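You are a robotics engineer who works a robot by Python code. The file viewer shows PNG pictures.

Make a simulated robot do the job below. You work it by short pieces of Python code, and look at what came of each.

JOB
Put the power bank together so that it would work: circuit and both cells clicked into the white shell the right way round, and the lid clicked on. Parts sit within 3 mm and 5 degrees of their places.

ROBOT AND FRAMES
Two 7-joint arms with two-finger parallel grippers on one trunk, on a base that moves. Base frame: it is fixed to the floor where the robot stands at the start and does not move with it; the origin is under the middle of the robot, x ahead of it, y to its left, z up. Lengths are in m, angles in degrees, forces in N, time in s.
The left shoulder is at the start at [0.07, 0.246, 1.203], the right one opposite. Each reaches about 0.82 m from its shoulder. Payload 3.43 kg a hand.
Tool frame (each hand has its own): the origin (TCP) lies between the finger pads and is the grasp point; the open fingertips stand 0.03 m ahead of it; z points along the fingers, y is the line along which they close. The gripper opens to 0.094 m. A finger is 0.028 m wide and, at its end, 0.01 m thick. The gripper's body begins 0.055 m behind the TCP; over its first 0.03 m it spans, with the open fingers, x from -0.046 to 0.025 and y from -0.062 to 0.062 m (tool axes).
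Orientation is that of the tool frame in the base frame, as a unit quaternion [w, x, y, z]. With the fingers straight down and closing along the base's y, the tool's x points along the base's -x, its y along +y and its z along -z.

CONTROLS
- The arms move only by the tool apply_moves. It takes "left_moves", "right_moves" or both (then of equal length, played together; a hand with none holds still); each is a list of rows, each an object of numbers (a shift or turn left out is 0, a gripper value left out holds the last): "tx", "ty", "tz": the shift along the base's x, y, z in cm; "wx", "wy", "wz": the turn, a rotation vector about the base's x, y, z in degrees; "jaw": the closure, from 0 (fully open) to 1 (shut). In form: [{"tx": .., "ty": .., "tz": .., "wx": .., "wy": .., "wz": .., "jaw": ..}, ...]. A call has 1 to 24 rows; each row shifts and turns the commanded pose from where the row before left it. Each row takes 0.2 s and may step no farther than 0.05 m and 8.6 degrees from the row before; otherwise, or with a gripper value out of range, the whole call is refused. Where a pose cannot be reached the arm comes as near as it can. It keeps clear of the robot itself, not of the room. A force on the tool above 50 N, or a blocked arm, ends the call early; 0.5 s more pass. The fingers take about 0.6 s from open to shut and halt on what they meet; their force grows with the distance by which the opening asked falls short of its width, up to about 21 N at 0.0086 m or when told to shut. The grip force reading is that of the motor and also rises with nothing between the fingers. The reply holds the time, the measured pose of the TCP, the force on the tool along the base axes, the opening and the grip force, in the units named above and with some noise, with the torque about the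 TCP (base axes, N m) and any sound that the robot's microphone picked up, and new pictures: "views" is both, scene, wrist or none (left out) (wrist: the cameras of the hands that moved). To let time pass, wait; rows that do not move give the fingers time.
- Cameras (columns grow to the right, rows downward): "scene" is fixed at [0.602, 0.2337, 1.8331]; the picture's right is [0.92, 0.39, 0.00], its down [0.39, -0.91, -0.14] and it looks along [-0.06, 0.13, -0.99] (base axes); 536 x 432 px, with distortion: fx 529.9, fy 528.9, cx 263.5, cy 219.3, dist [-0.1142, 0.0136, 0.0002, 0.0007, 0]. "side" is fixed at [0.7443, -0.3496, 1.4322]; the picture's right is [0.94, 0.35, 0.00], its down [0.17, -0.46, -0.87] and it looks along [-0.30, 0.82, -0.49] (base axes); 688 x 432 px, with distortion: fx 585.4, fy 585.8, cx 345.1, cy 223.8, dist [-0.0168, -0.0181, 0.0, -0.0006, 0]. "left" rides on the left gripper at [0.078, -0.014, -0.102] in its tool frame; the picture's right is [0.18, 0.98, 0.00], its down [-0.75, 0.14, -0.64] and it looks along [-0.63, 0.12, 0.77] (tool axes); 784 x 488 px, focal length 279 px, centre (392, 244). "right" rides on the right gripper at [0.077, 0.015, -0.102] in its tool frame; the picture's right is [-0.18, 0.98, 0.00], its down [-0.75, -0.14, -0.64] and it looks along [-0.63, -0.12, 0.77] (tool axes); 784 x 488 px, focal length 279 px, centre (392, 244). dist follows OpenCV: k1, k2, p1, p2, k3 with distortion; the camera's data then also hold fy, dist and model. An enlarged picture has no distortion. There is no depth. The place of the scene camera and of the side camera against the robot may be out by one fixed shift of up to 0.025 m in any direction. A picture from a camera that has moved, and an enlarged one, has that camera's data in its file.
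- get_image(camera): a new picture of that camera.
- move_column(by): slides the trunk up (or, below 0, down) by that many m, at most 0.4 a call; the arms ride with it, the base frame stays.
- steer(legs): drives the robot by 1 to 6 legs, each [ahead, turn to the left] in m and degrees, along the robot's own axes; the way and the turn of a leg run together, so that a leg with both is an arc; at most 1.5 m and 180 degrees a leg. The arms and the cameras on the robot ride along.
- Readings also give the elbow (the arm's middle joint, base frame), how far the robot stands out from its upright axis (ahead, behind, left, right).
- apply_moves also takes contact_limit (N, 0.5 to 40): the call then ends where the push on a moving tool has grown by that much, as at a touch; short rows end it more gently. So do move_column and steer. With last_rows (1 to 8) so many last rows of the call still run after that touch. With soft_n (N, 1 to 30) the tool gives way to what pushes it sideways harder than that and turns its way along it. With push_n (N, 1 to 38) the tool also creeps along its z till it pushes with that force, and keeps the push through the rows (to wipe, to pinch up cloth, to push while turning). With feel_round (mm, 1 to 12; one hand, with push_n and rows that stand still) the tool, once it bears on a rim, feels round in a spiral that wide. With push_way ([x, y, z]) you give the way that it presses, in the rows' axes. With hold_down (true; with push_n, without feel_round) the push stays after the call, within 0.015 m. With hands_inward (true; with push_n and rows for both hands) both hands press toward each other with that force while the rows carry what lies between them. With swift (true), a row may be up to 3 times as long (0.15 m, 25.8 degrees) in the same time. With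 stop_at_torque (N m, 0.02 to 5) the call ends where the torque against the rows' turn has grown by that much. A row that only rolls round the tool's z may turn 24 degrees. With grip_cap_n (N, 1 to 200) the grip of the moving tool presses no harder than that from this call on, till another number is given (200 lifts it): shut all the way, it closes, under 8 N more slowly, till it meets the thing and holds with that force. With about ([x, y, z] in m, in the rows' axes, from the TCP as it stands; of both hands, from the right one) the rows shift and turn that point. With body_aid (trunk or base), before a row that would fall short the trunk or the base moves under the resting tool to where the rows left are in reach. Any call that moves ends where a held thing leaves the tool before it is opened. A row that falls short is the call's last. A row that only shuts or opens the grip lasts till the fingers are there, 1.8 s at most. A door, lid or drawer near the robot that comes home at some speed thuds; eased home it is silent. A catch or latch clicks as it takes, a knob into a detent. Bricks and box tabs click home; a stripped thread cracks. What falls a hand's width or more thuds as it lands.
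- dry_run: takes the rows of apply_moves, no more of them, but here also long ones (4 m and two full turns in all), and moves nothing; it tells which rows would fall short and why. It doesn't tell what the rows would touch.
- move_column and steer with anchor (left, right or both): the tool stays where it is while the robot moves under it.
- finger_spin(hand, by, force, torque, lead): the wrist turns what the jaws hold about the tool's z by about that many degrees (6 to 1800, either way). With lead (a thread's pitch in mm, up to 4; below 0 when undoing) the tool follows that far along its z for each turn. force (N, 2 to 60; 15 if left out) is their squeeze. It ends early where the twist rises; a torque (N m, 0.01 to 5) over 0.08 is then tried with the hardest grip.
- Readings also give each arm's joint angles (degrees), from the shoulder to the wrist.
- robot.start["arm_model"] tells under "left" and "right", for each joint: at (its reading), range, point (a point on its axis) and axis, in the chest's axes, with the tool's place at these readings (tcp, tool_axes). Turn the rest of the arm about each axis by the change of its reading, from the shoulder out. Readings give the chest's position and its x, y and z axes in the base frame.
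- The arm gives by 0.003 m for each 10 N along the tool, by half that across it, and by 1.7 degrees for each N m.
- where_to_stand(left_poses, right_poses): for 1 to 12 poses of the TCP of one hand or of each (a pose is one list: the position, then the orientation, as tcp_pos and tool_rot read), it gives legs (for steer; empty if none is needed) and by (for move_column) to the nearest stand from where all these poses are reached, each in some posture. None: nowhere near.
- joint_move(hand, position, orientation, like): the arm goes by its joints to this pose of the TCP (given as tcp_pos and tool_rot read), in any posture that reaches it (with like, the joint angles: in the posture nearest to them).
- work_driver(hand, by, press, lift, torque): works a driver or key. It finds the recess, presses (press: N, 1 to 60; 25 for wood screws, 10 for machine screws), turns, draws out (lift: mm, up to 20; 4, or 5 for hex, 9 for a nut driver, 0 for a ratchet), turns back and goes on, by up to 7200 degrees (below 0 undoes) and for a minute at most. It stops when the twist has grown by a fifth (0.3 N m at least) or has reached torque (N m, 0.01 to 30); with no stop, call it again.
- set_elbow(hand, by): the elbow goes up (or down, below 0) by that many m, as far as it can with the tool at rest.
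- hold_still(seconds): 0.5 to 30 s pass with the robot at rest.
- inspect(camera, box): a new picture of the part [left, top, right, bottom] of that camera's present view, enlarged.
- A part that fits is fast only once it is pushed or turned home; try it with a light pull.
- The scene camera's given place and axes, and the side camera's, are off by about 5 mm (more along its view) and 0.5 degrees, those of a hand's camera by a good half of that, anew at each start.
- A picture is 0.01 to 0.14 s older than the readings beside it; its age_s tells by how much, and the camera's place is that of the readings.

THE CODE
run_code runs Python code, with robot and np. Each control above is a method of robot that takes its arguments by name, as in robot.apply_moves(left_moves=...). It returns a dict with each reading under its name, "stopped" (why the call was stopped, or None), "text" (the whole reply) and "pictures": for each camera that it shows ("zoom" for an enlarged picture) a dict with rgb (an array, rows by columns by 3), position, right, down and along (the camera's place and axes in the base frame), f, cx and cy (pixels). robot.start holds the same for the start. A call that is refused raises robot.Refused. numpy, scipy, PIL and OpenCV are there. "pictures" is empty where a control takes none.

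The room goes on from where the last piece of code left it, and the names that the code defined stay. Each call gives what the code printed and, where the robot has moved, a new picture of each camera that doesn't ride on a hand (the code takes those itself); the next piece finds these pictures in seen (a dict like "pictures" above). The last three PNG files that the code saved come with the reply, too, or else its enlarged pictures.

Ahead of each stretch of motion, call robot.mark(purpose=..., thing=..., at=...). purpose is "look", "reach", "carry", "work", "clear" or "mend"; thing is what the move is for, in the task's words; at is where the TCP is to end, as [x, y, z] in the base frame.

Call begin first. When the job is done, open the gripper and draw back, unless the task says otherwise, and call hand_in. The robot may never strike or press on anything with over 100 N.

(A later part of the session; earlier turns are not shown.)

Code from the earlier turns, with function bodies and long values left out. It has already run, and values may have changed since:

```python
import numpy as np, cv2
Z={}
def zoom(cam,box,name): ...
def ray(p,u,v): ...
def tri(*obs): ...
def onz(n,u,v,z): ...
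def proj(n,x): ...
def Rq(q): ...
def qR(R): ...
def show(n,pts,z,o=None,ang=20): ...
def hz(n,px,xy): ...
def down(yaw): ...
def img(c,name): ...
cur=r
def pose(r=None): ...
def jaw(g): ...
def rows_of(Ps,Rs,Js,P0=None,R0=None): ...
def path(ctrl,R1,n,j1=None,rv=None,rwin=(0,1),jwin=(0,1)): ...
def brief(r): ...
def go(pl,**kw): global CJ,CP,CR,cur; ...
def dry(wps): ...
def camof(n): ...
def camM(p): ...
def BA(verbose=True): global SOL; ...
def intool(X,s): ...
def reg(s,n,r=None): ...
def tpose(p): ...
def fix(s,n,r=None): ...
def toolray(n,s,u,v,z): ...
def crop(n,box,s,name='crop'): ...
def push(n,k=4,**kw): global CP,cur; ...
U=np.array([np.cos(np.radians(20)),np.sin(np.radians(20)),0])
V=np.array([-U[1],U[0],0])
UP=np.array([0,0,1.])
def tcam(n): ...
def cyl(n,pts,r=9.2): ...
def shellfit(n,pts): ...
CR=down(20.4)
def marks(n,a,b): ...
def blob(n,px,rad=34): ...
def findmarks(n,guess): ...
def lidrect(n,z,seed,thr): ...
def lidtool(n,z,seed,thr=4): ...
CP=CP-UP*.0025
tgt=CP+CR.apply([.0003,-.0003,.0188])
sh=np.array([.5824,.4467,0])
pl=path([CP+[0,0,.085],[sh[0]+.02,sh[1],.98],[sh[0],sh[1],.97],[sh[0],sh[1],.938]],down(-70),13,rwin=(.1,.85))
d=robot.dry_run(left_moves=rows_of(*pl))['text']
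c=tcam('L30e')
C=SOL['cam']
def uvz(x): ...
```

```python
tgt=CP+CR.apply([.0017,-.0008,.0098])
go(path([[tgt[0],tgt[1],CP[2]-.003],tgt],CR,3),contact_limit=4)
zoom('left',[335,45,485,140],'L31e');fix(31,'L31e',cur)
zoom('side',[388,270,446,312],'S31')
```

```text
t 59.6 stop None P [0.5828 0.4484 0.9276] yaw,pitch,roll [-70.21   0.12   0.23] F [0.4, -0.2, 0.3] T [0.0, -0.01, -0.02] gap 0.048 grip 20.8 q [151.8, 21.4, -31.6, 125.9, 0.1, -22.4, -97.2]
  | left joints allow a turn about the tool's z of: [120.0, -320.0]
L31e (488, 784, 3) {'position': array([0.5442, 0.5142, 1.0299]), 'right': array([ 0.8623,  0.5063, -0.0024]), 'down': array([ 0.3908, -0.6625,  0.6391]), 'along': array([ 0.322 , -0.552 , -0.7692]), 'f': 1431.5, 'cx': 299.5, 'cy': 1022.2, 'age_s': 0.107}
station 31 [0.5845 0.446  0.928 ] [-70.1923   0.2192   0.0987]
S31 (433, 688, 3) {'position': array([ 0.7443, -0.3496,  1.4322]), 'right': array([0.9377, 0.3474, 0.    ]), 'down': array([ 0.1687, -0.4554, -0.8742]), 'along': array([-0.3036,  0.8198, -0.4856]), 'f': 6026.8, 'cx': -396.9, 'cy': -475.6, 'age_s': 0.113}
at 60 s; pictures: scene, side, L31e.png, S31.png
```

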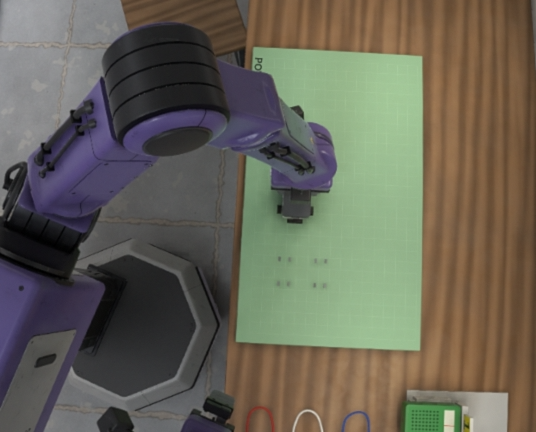

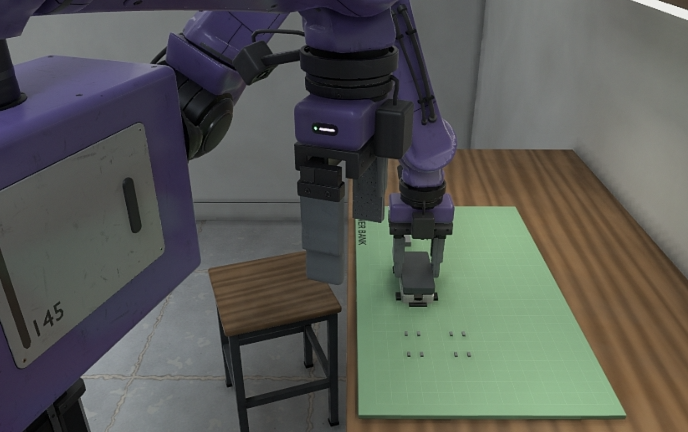

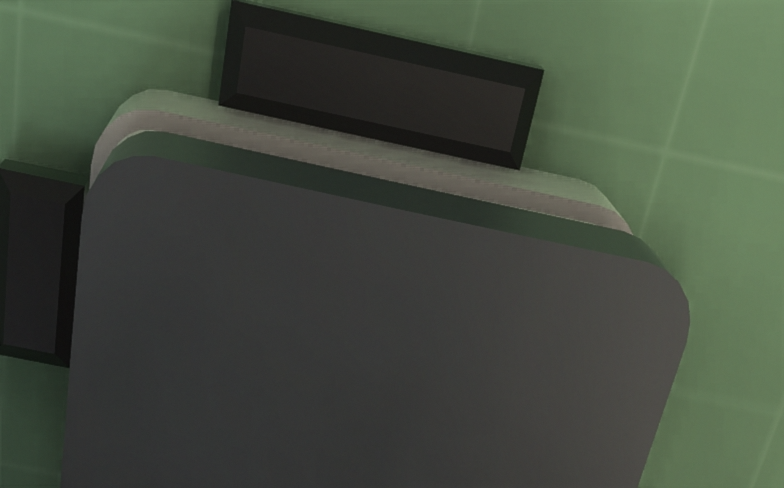

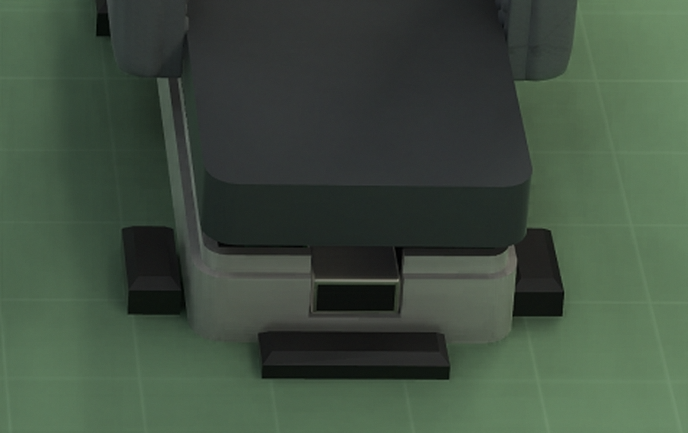

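```python
c=tcam('L31e')
for nm,px,z in [('step',(370,155),38.2),('shell L',(90,182),38.2),('lip base',(150,129),38.2)]: print(nm,onz(c,*px,z))
for n,z,a,b in [('L30e',55.5,(228,71),(513,133)),('L31e',45,(219,105),(520,169))]: print('stop',onz(tcam(n),*a,z),onz(tcam(n),*b,z))
for nm,px,z in [('lid L',(204,172),.9067),('lid R',(532,174),.9067),('lid front top',(370,185),.9067),('lid front bot',(370,246),.8955),('shell L',(188,262),.8898),('shell R',(517,266),.8898),('step front',(270,278),.8898)]:
    print(nm,uvz(onz(C('S31'),*px,z)))
crop('L31e',(70,70,670,290),2);crop('S31',(160,150,560,350),3,'crop2')
```

```text
step [53.9749 -2.4117 38.2   ]
shell L [ 47.5571 -25.7048  38.2   ]
lip base [ 52.4113 -21.0784  38.2   ]
stop [ 55.5327 -15.6094  55.5   ] [55.6328 11.7286 55.5   ]
stop [ 54.2216 -15.7737  45.    ] [54.3673 11.5382 45.    ]
lid L [-22.8991 -49.4565 906.7   ]
lid R [ 26.0577 -49.5389 906.7   ]
lid front top [  1.561  -52.6014 906.7   ]
lid front bot [  2.2719 -52.4542 895.5   ]
shell L [-24.4377 -48.8519 889.8   ]
shell R [ 25.0799 -49.436  889.8   ]
step front [-12.4295 -52.8284 889.8   ]
at 60 s; pictures: crop.png, crop2.png
```

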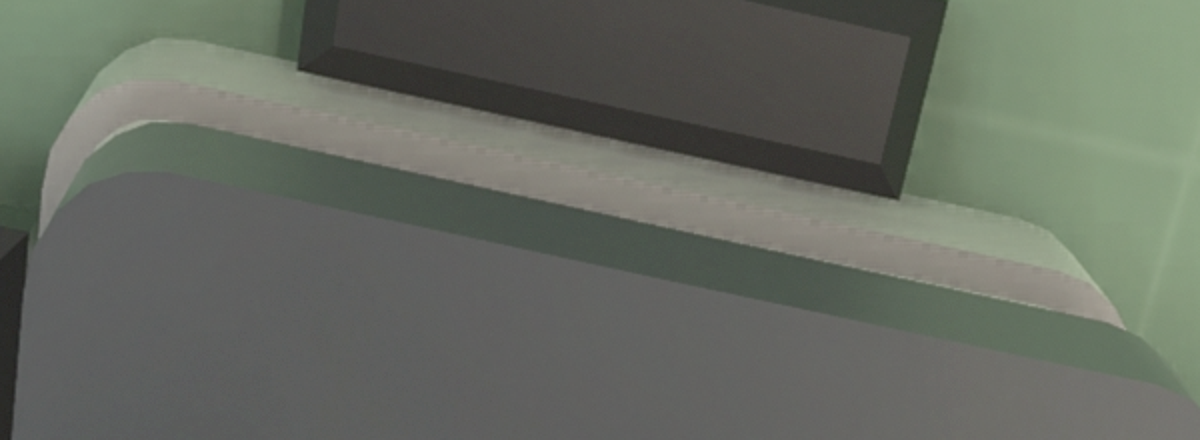

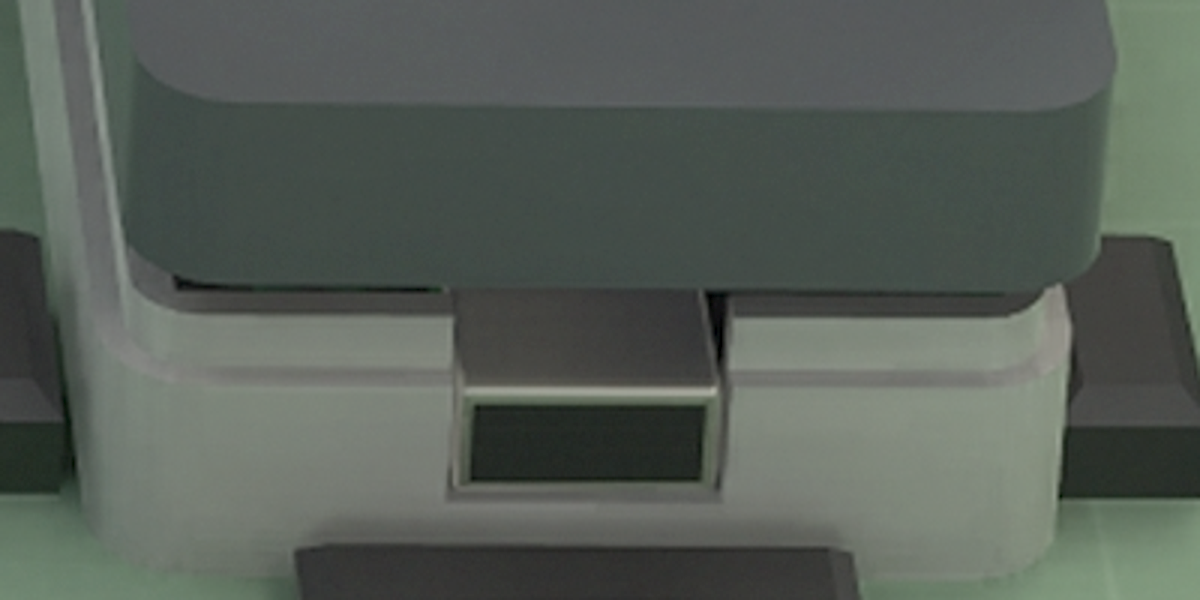

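```python
tgt=CP+CR.apply([.0004,-.0012,.0015])
go(path([tgt],CR,2),contact_limit=4)
zoom('left',[335,45,485,140],'L32e');fix(32,'L32e',cur)
zoom('side',[388,270,446,312],'S32')
```

```text
t 60.4 stop None P [0.5814 0.448  0.9274] yaw,pitch,roll [-70.21   0.12   0.23] F [0.8, -0.3, 0.3] T [0.02, 0.03, -0.04] gap 0.048 grip 21.1 q [151.8, 21.6, -31.7, 126.0, 0.0, -22.1, -97.4]
  | left joints allow a turn about the tool's z of: [120.0, -320.0]
L32e (488, 784, 3) {'position': array([0.5421, 0.5149, 1.0288]), 'right': array([0.8614, 0.5079, 0.0006]), 'down': array([ 0.3904, -0.6631,  0.6387]), 'along': array([ 0.3248, -0.5499, -0.7695]), 'f': 1431.5, 'cx': 299.5, 'cy': 1022.2, 'age_s': 0.109}
station 32 [0.5828 0.447  0.9269] [-70.09     0.0837   0.2117]
S32 (433, 688, 3) {'position': array([ 0.7443, -0.3496,  1.4322]), 'right': array([0.9377, 0.3474, 0.    ]), 'down': array([ 0.1687, -0.4554, -0.8742]), 'along': array([-0.3036,  0.8198, -0.4856]), 'f': 6026.8, 'cx': -396.9, 'cy': -475.6, 'age_s': 0.114}
at 60 s; pictures: scene, side, L32e.png, S32.png
```

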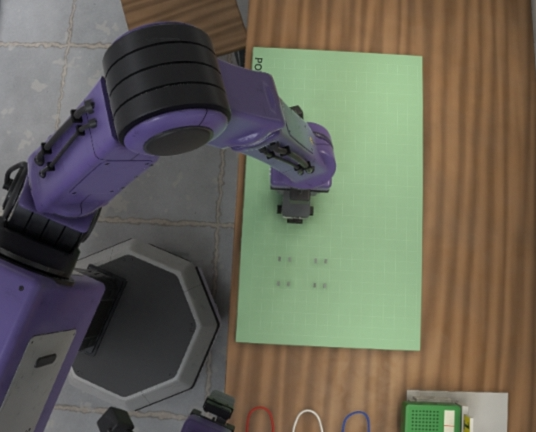

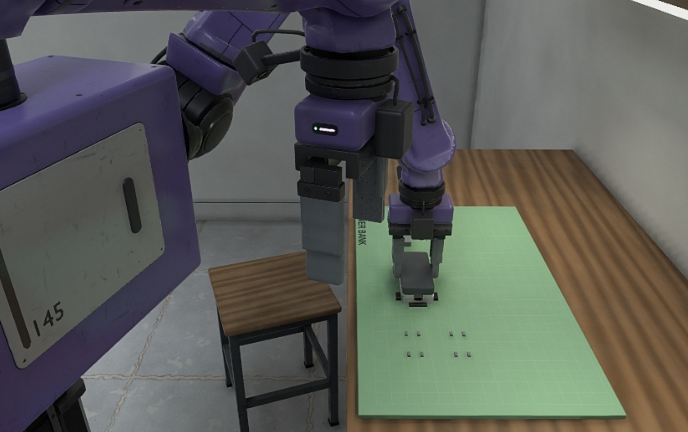

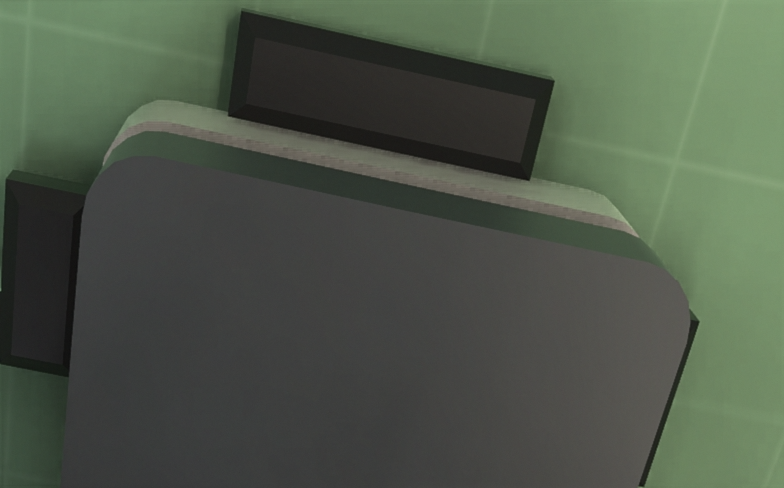

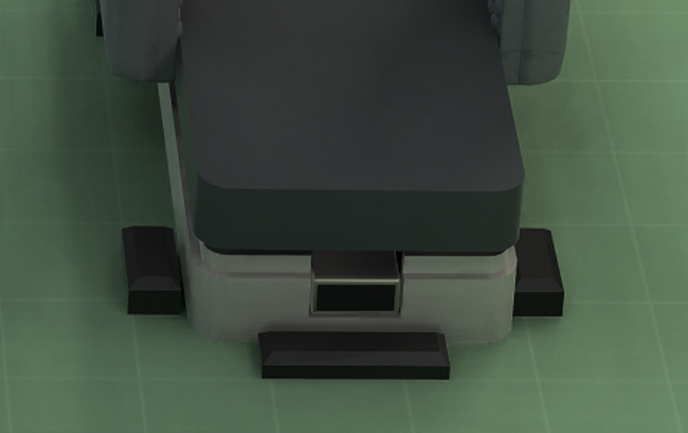

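```python
c=tcam('L32e')
print('step',onz(c,370,165,37.1),'stop',onz(c,228,116,43.9),onz(c,530,180,43.9))
for nm,px,z in [('lid L',(197,176),.9056),('lid R',(525,178),.9056),('lid front top',(370,190),.9056)]:
    print(nm,uvz(onz(C('S32'),*px,z)))
ex=onz(c,370,165,37.1)[0]-53.42;ey=onz(c,228,116,43.9)[1]+15.77-1.22;print(ex,ey)
if abs(ex)<.5 and abs(ey)<.5:
    tgt=CP+CR.apply([ex*.5e-3,ey*.7e-3,.005])
    go(path([[tgt[0],tgt[1],CP[2]-.001],tgt],CR,5),contact_limit=6)
    zoom('left',[335,45,485,140],'L33e');fix(33,'L33e',cur)
    zoom('side',[388,270,446,312],'S33')
```

```text
step [53.4218 -2.3292 37.1   ] stop [ 53.7144 -14.8523  43.9   ] [53.8597 12.484  43.9   ]
lid L [-23.8499 -48.9291 905.6   ]
lid R [ 25.1617 -49.011  905.6   ]
lid front top [  1.6582 -52.3227 905.6   ]
0.0018165147591062691 -0.30229873853052536
t 62.3 stop stopped in row 5 (left hand): the force on the tool changed by as much as was asked; the commanded pose now lies on the row's line, as far along as the tool got P [0.5809 0.4483 0.923 ] yaw,pitch,roll [-70.21  -0.16   0.03] F [1.0, -1.8, 0.1] T [-0.02, -0.02, 0.02] gap 0.048 grip 20.6 q [151.5, 22.4, -31.8, 126.1, -0.4, -21.2, -97.8]
  | left joints allow a turn about the tool's z of: [120.0, -320.0]
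  | stopped in row 5 (left hand): the force on the tool changed by as much as was asked; the commanded pose now lies on the row's line, as far along as the tool got
L33e (488, 784, 3) {'position': array([0.5408, 0.5159, 1.0246]), 'right': array([0.8619, 0.5071, 0.0021]), 'down': array([ 0.3875, -0.6613,  0.6423]), 'along': array([ 0.3271, -0.5527, -0.7664]), 'f': 1431.5, 'cx': 299.5, 'cy': 1022.2, 'age_s': 0.099}
station 33 [0.5818 0.4476 0.9231] [-70.1414  -0.1263   0.0216]
S33 (433, 688, 3) {'position': array([ 0.7443, -0.3496,  1.4322]), 'right': array([0.9377, 0.3474, 0.    ]), 'down': array([ 0.1687, -0.4554, -0.8742]), 'along': array([-0.3036,  0.8198, -0.4856]), 'f': 6026.8, 'cx': -396.9, 'cy': -475.6, 'age_s': 0.105}
at 62 s; pictures: scene, side, L33e.png, S33.png
```

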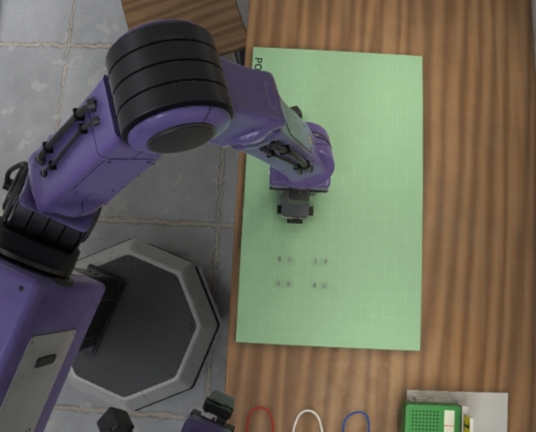

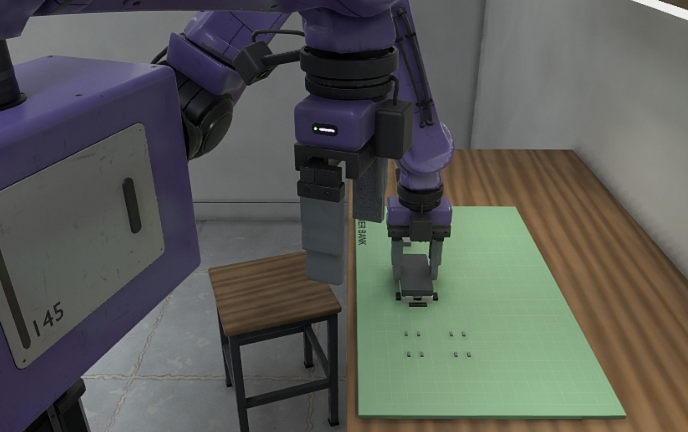

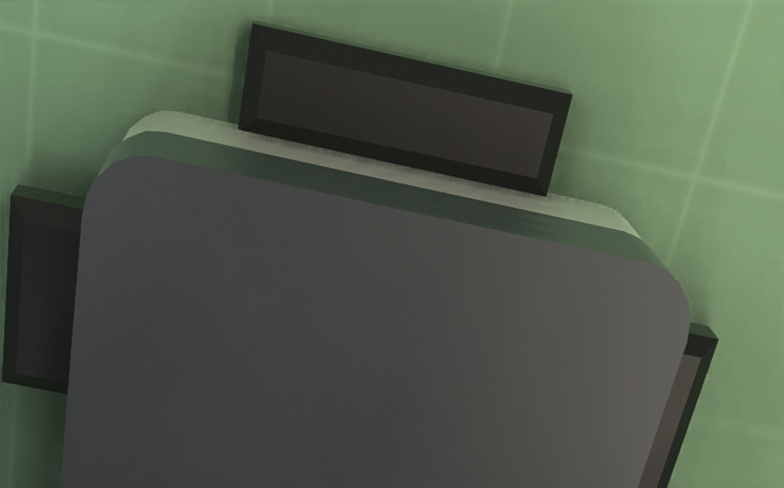

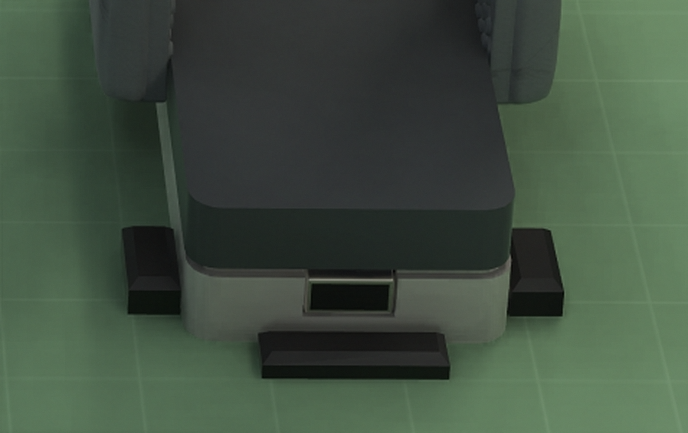

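```python
robot.mark(purpose='work',thing='lid',at=[.5809,.4483,.9215])
push(22,6)
zoom('left',[250,40,540,290],'L34p');fix(34,'L34p',cur)
zoom('side',[385,250,450,312],'S34')
```

```text
t 63.6 stop None P [0.5804 0.4465 0.922 ] yaw,pitch,roll [-70.21  -0.36   0.31] F [1.6, -1.0, 21.3] T [-0.07, 0.04, 0.01] gap 0.048 grip 21.0 q [150.9, 22.7, -31.6, 125.6, -0.7, -20.8, -97.8]
  | left_mean force: [1.53, -1.59, 16.77]
  | left joints allow a turn about the tool's z of: [130.0, -320.0]
  | heard: snap
L34p (488, 784, 3) {'position': array([0.5413, 0.5159, 1.0228]), 'right': array([0.8613, 0.508 , 0.0061]), 'down': array([ 0.387 , -0.6639,  0.6399]), 'along': array([ 0.3292, -0.5488, -0.7684]), 'f': 544.0, 'cx': 386.1, 'cy': 398.2, 'age_s': 0.119}
station 34 [0.5826 0.4482 0.921 ] [-70.0787  -0.2349   0.2905]
S34 (433, 688, 3) {'position': array([ 0.7443, -0.3496,  1.4322]), 'right': array([0.9377, 0.3474, 0.    ]), 'down': array([ 0.1687, -0.4554, -0.8742]), 'along': array([-0.3036,  0.8198, -0.4856]), 'f': 4082.9, 'cx': -161.5, 'cy': -182.5, 'age_s': 0.124}
at 64 s; pictures: scene, side, L34p.png, S34.png
```

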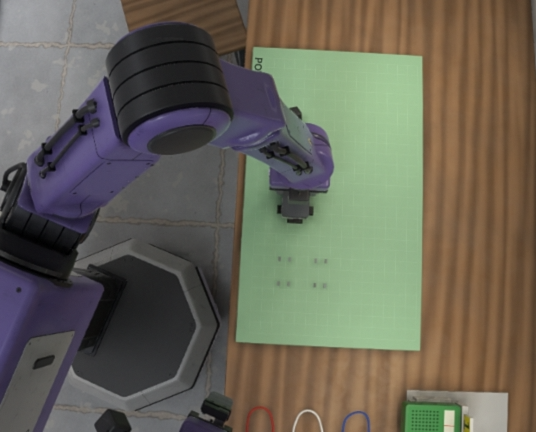

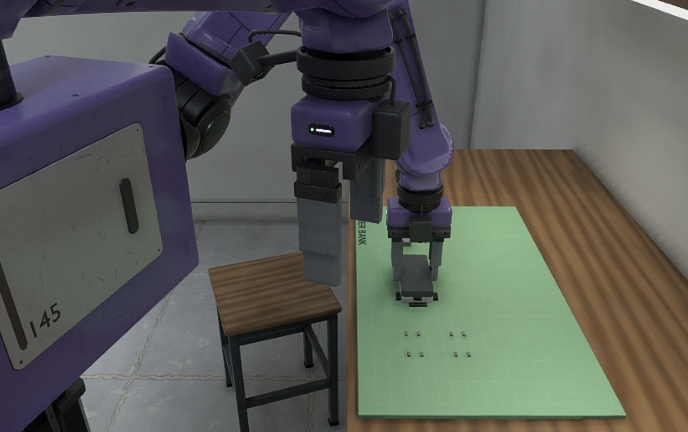

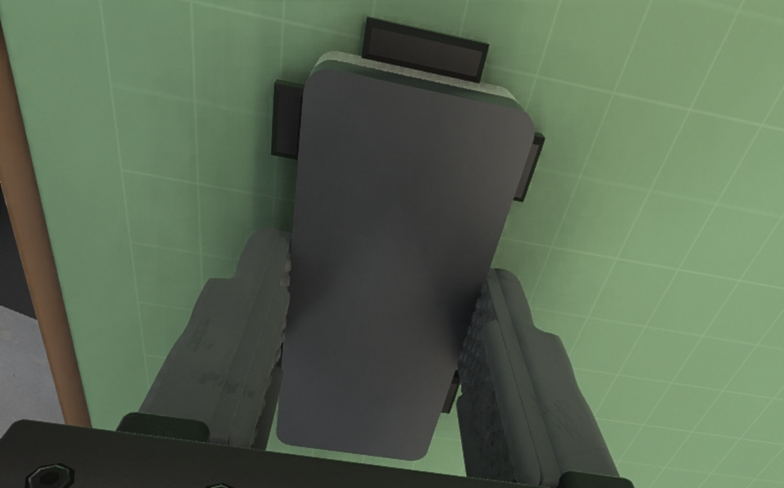

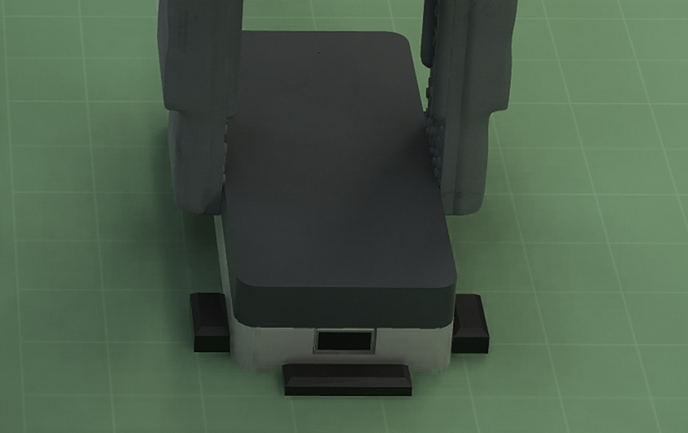

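```python
CP=CP-UP*.0063
robot.mark(purpose='work',thing='lid',at=[.5804,.4465,.925])
go(path([CP+UP*.0095],CR,4))
zoom('side',[388,270,446,312],'S35');zoom('left',[335,45,485,140],'L35e');fix(35,'L35e',cur)
```

```text
t 64.7 stop None P [0.5803 0.4466 0.9224] yaw,pitch,roll [-70.21  -0.16   0.03] F [1.9, -2.8, -3.5] T [-0.13, -0.08, -0.01] gap 0.048 grip 21.2 q [151.5, 22.6, -31.8, 126.2, -0.8, -20.9, -97.7]
  | left joints allow a turn about the tool's z of: [120.0, -320.0]
S35 (433, 688, 3) {'position': array([ 0.7443, -0.3496,  1.4322]), 'right': array([0.9377, 0.3474, 0.    ]), 'down': array([ 0.1687, -0.4554, -0.8742]), 'along': array([-0.3036,  0.8198, -0.4856]), 'f': 6026.8, 'cx': -396.9, 'cy': -475.6, 'age_s': 0.123}
L35e (488, 784, 3) {'position': array([0.5404, 0.5141, 1.0246]), 'right': array([0.8619, 0.507 , 0.0038]), 'down': array([ 0.386 , -0.6612,  0.6433]), 'along': array([ 0.3286, -0.5529, -0.7656]), 'f': 1431.5, 'cx': 299.5, 'cy': 1022.2, 'age_s': 0.117}
station 35 [0.5816 0.4458 0.9232] [-70.1493  -0.2474   0.0084]
at 65 s; pictures: scene, side, S35.png, L35e.png
```

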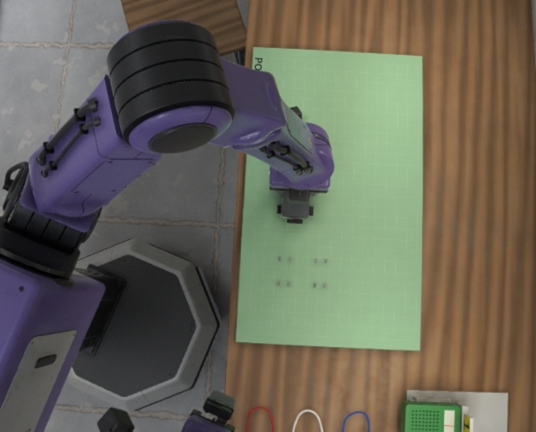

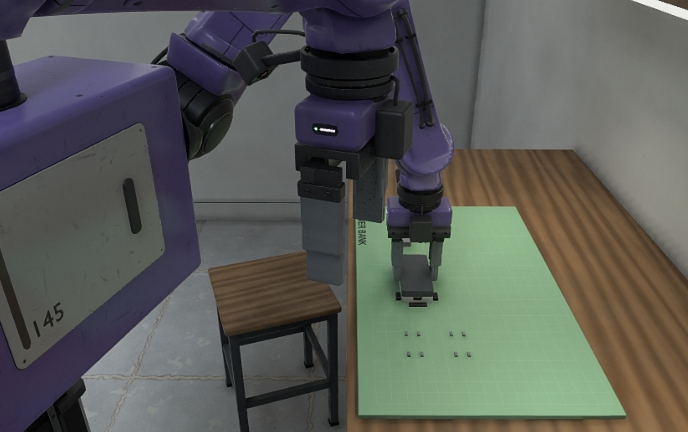

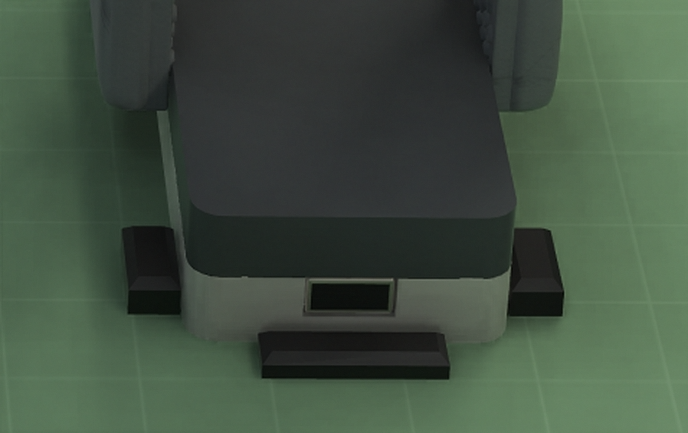

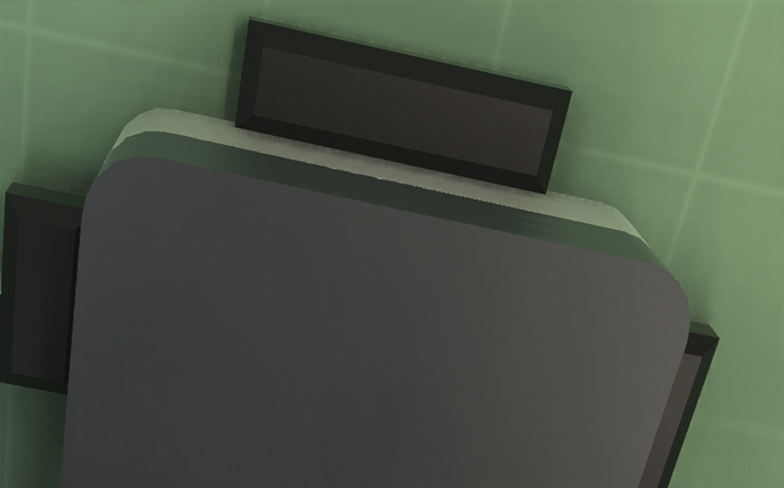

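```python
robot.mark(purpose='clear',thing='lid',at=[.58,.47,1.04])
P0=CP.copy()
Ps=[P0+np.array(d) for d in ([0,0,-.0018],[0,0,-.0018],[0,0,-.0018],[0,0,-.0018],[0,0,.005],[0,.001,.022],[0,.006,.05],[0,.014,.082],[0,.021,.106],[0,.024,.115])]
Js=[1,1,jaw(.058),jaw(.066),jaw(.074),jaw(.084),0,0,0,0]
pl=(Ps,[CR]*10,Js);d=robot.dry_run(left_moves=rows_of(*pl))['text'];print(d)
if d.startswith('every'):
    go(pl)
    zoom('side',[380,230,455,315],'S36');img('left','left36');zoom('scene',[256,150,336,230],'T36')
```

```text
every row is in reach
t 67.6 stop None P [0.5785 0.472  1.0387] yaw,pitch,roll [-70.05   0.16  -0.03] F [-0.2, -0.2, 0.1] T [0.01, -0.02, 0.02] gap 0.0941 grip 0.0 q [167.9, 10.9, -39.6, 125.3, 10.6, -44.8, -98.8]
  | left joints allow a turn about the tool's z of: [70.0, -310.0]
S36 (433, 688, 3) {'position': array([ 0.7443, -0.3496,  1.4322]), 'right': array([0.9377, 0.3474, 0.    ]), 'down': array([ 0.1687, -0.4554, -0.8742]), 'along': array([-0.3036,  0.8198, -0.4856]), 'f': 2980.8, 'cx': -25.0, 'cy': -31.7, 'age_s': 0.095}
T36 (434, 536, 3) {'position': array([0.602 , 0.2337, 1.8331]), 'right': array([0.921 , 0.3896, 0.    ]), 'down': array([ 0.3857, -0.9118, -0.1411]), 'along': array([-0.055,  0.13 , -0.99 ]), 'f': 2857.9, 'cx': 92.0, 'cy': 376.0, 'age_s': 0.099}
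at 68 s; pictures: scene, side, S36.png, left36.png, T36.png
```

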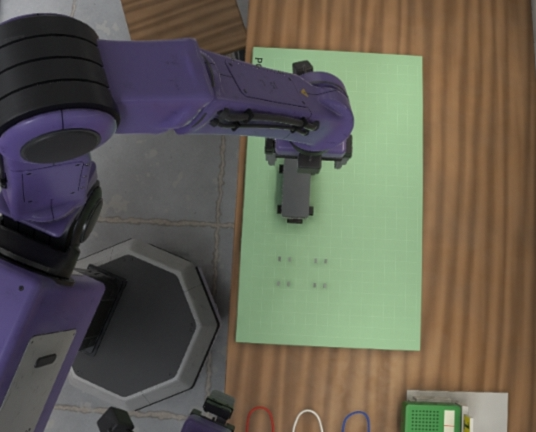

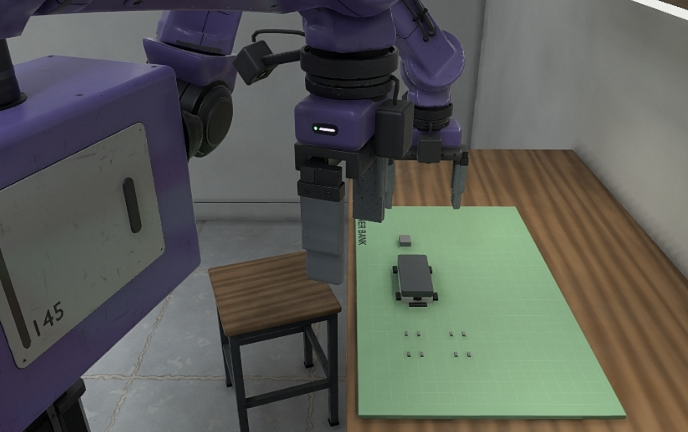

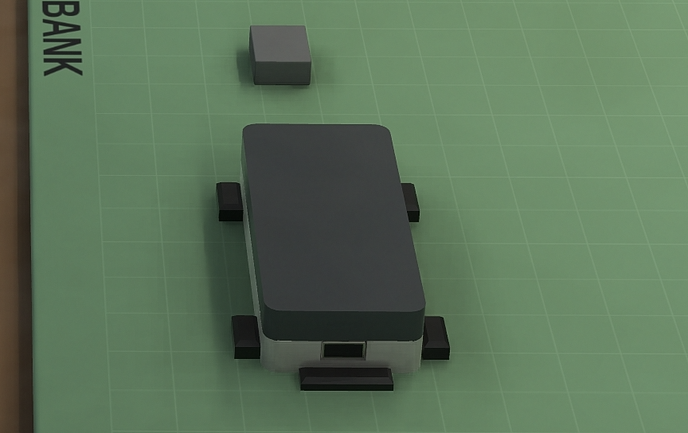

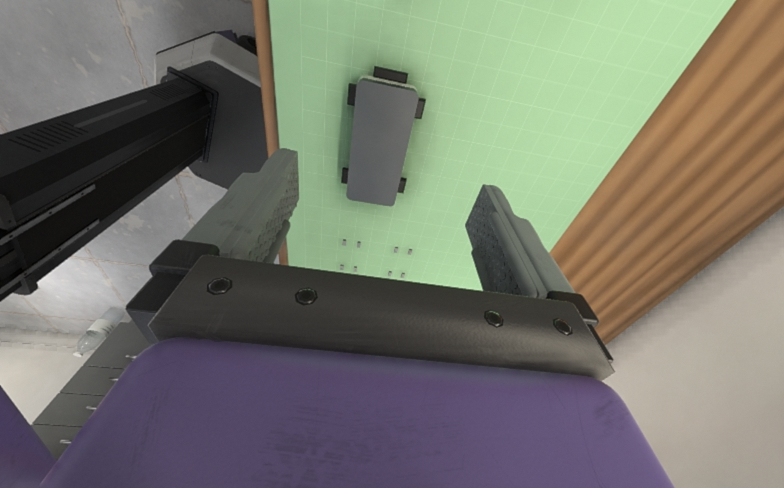

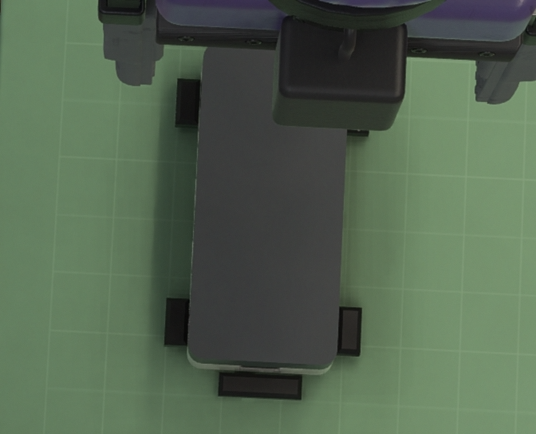

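Request:
hand_in()

```text
Handed in.
```

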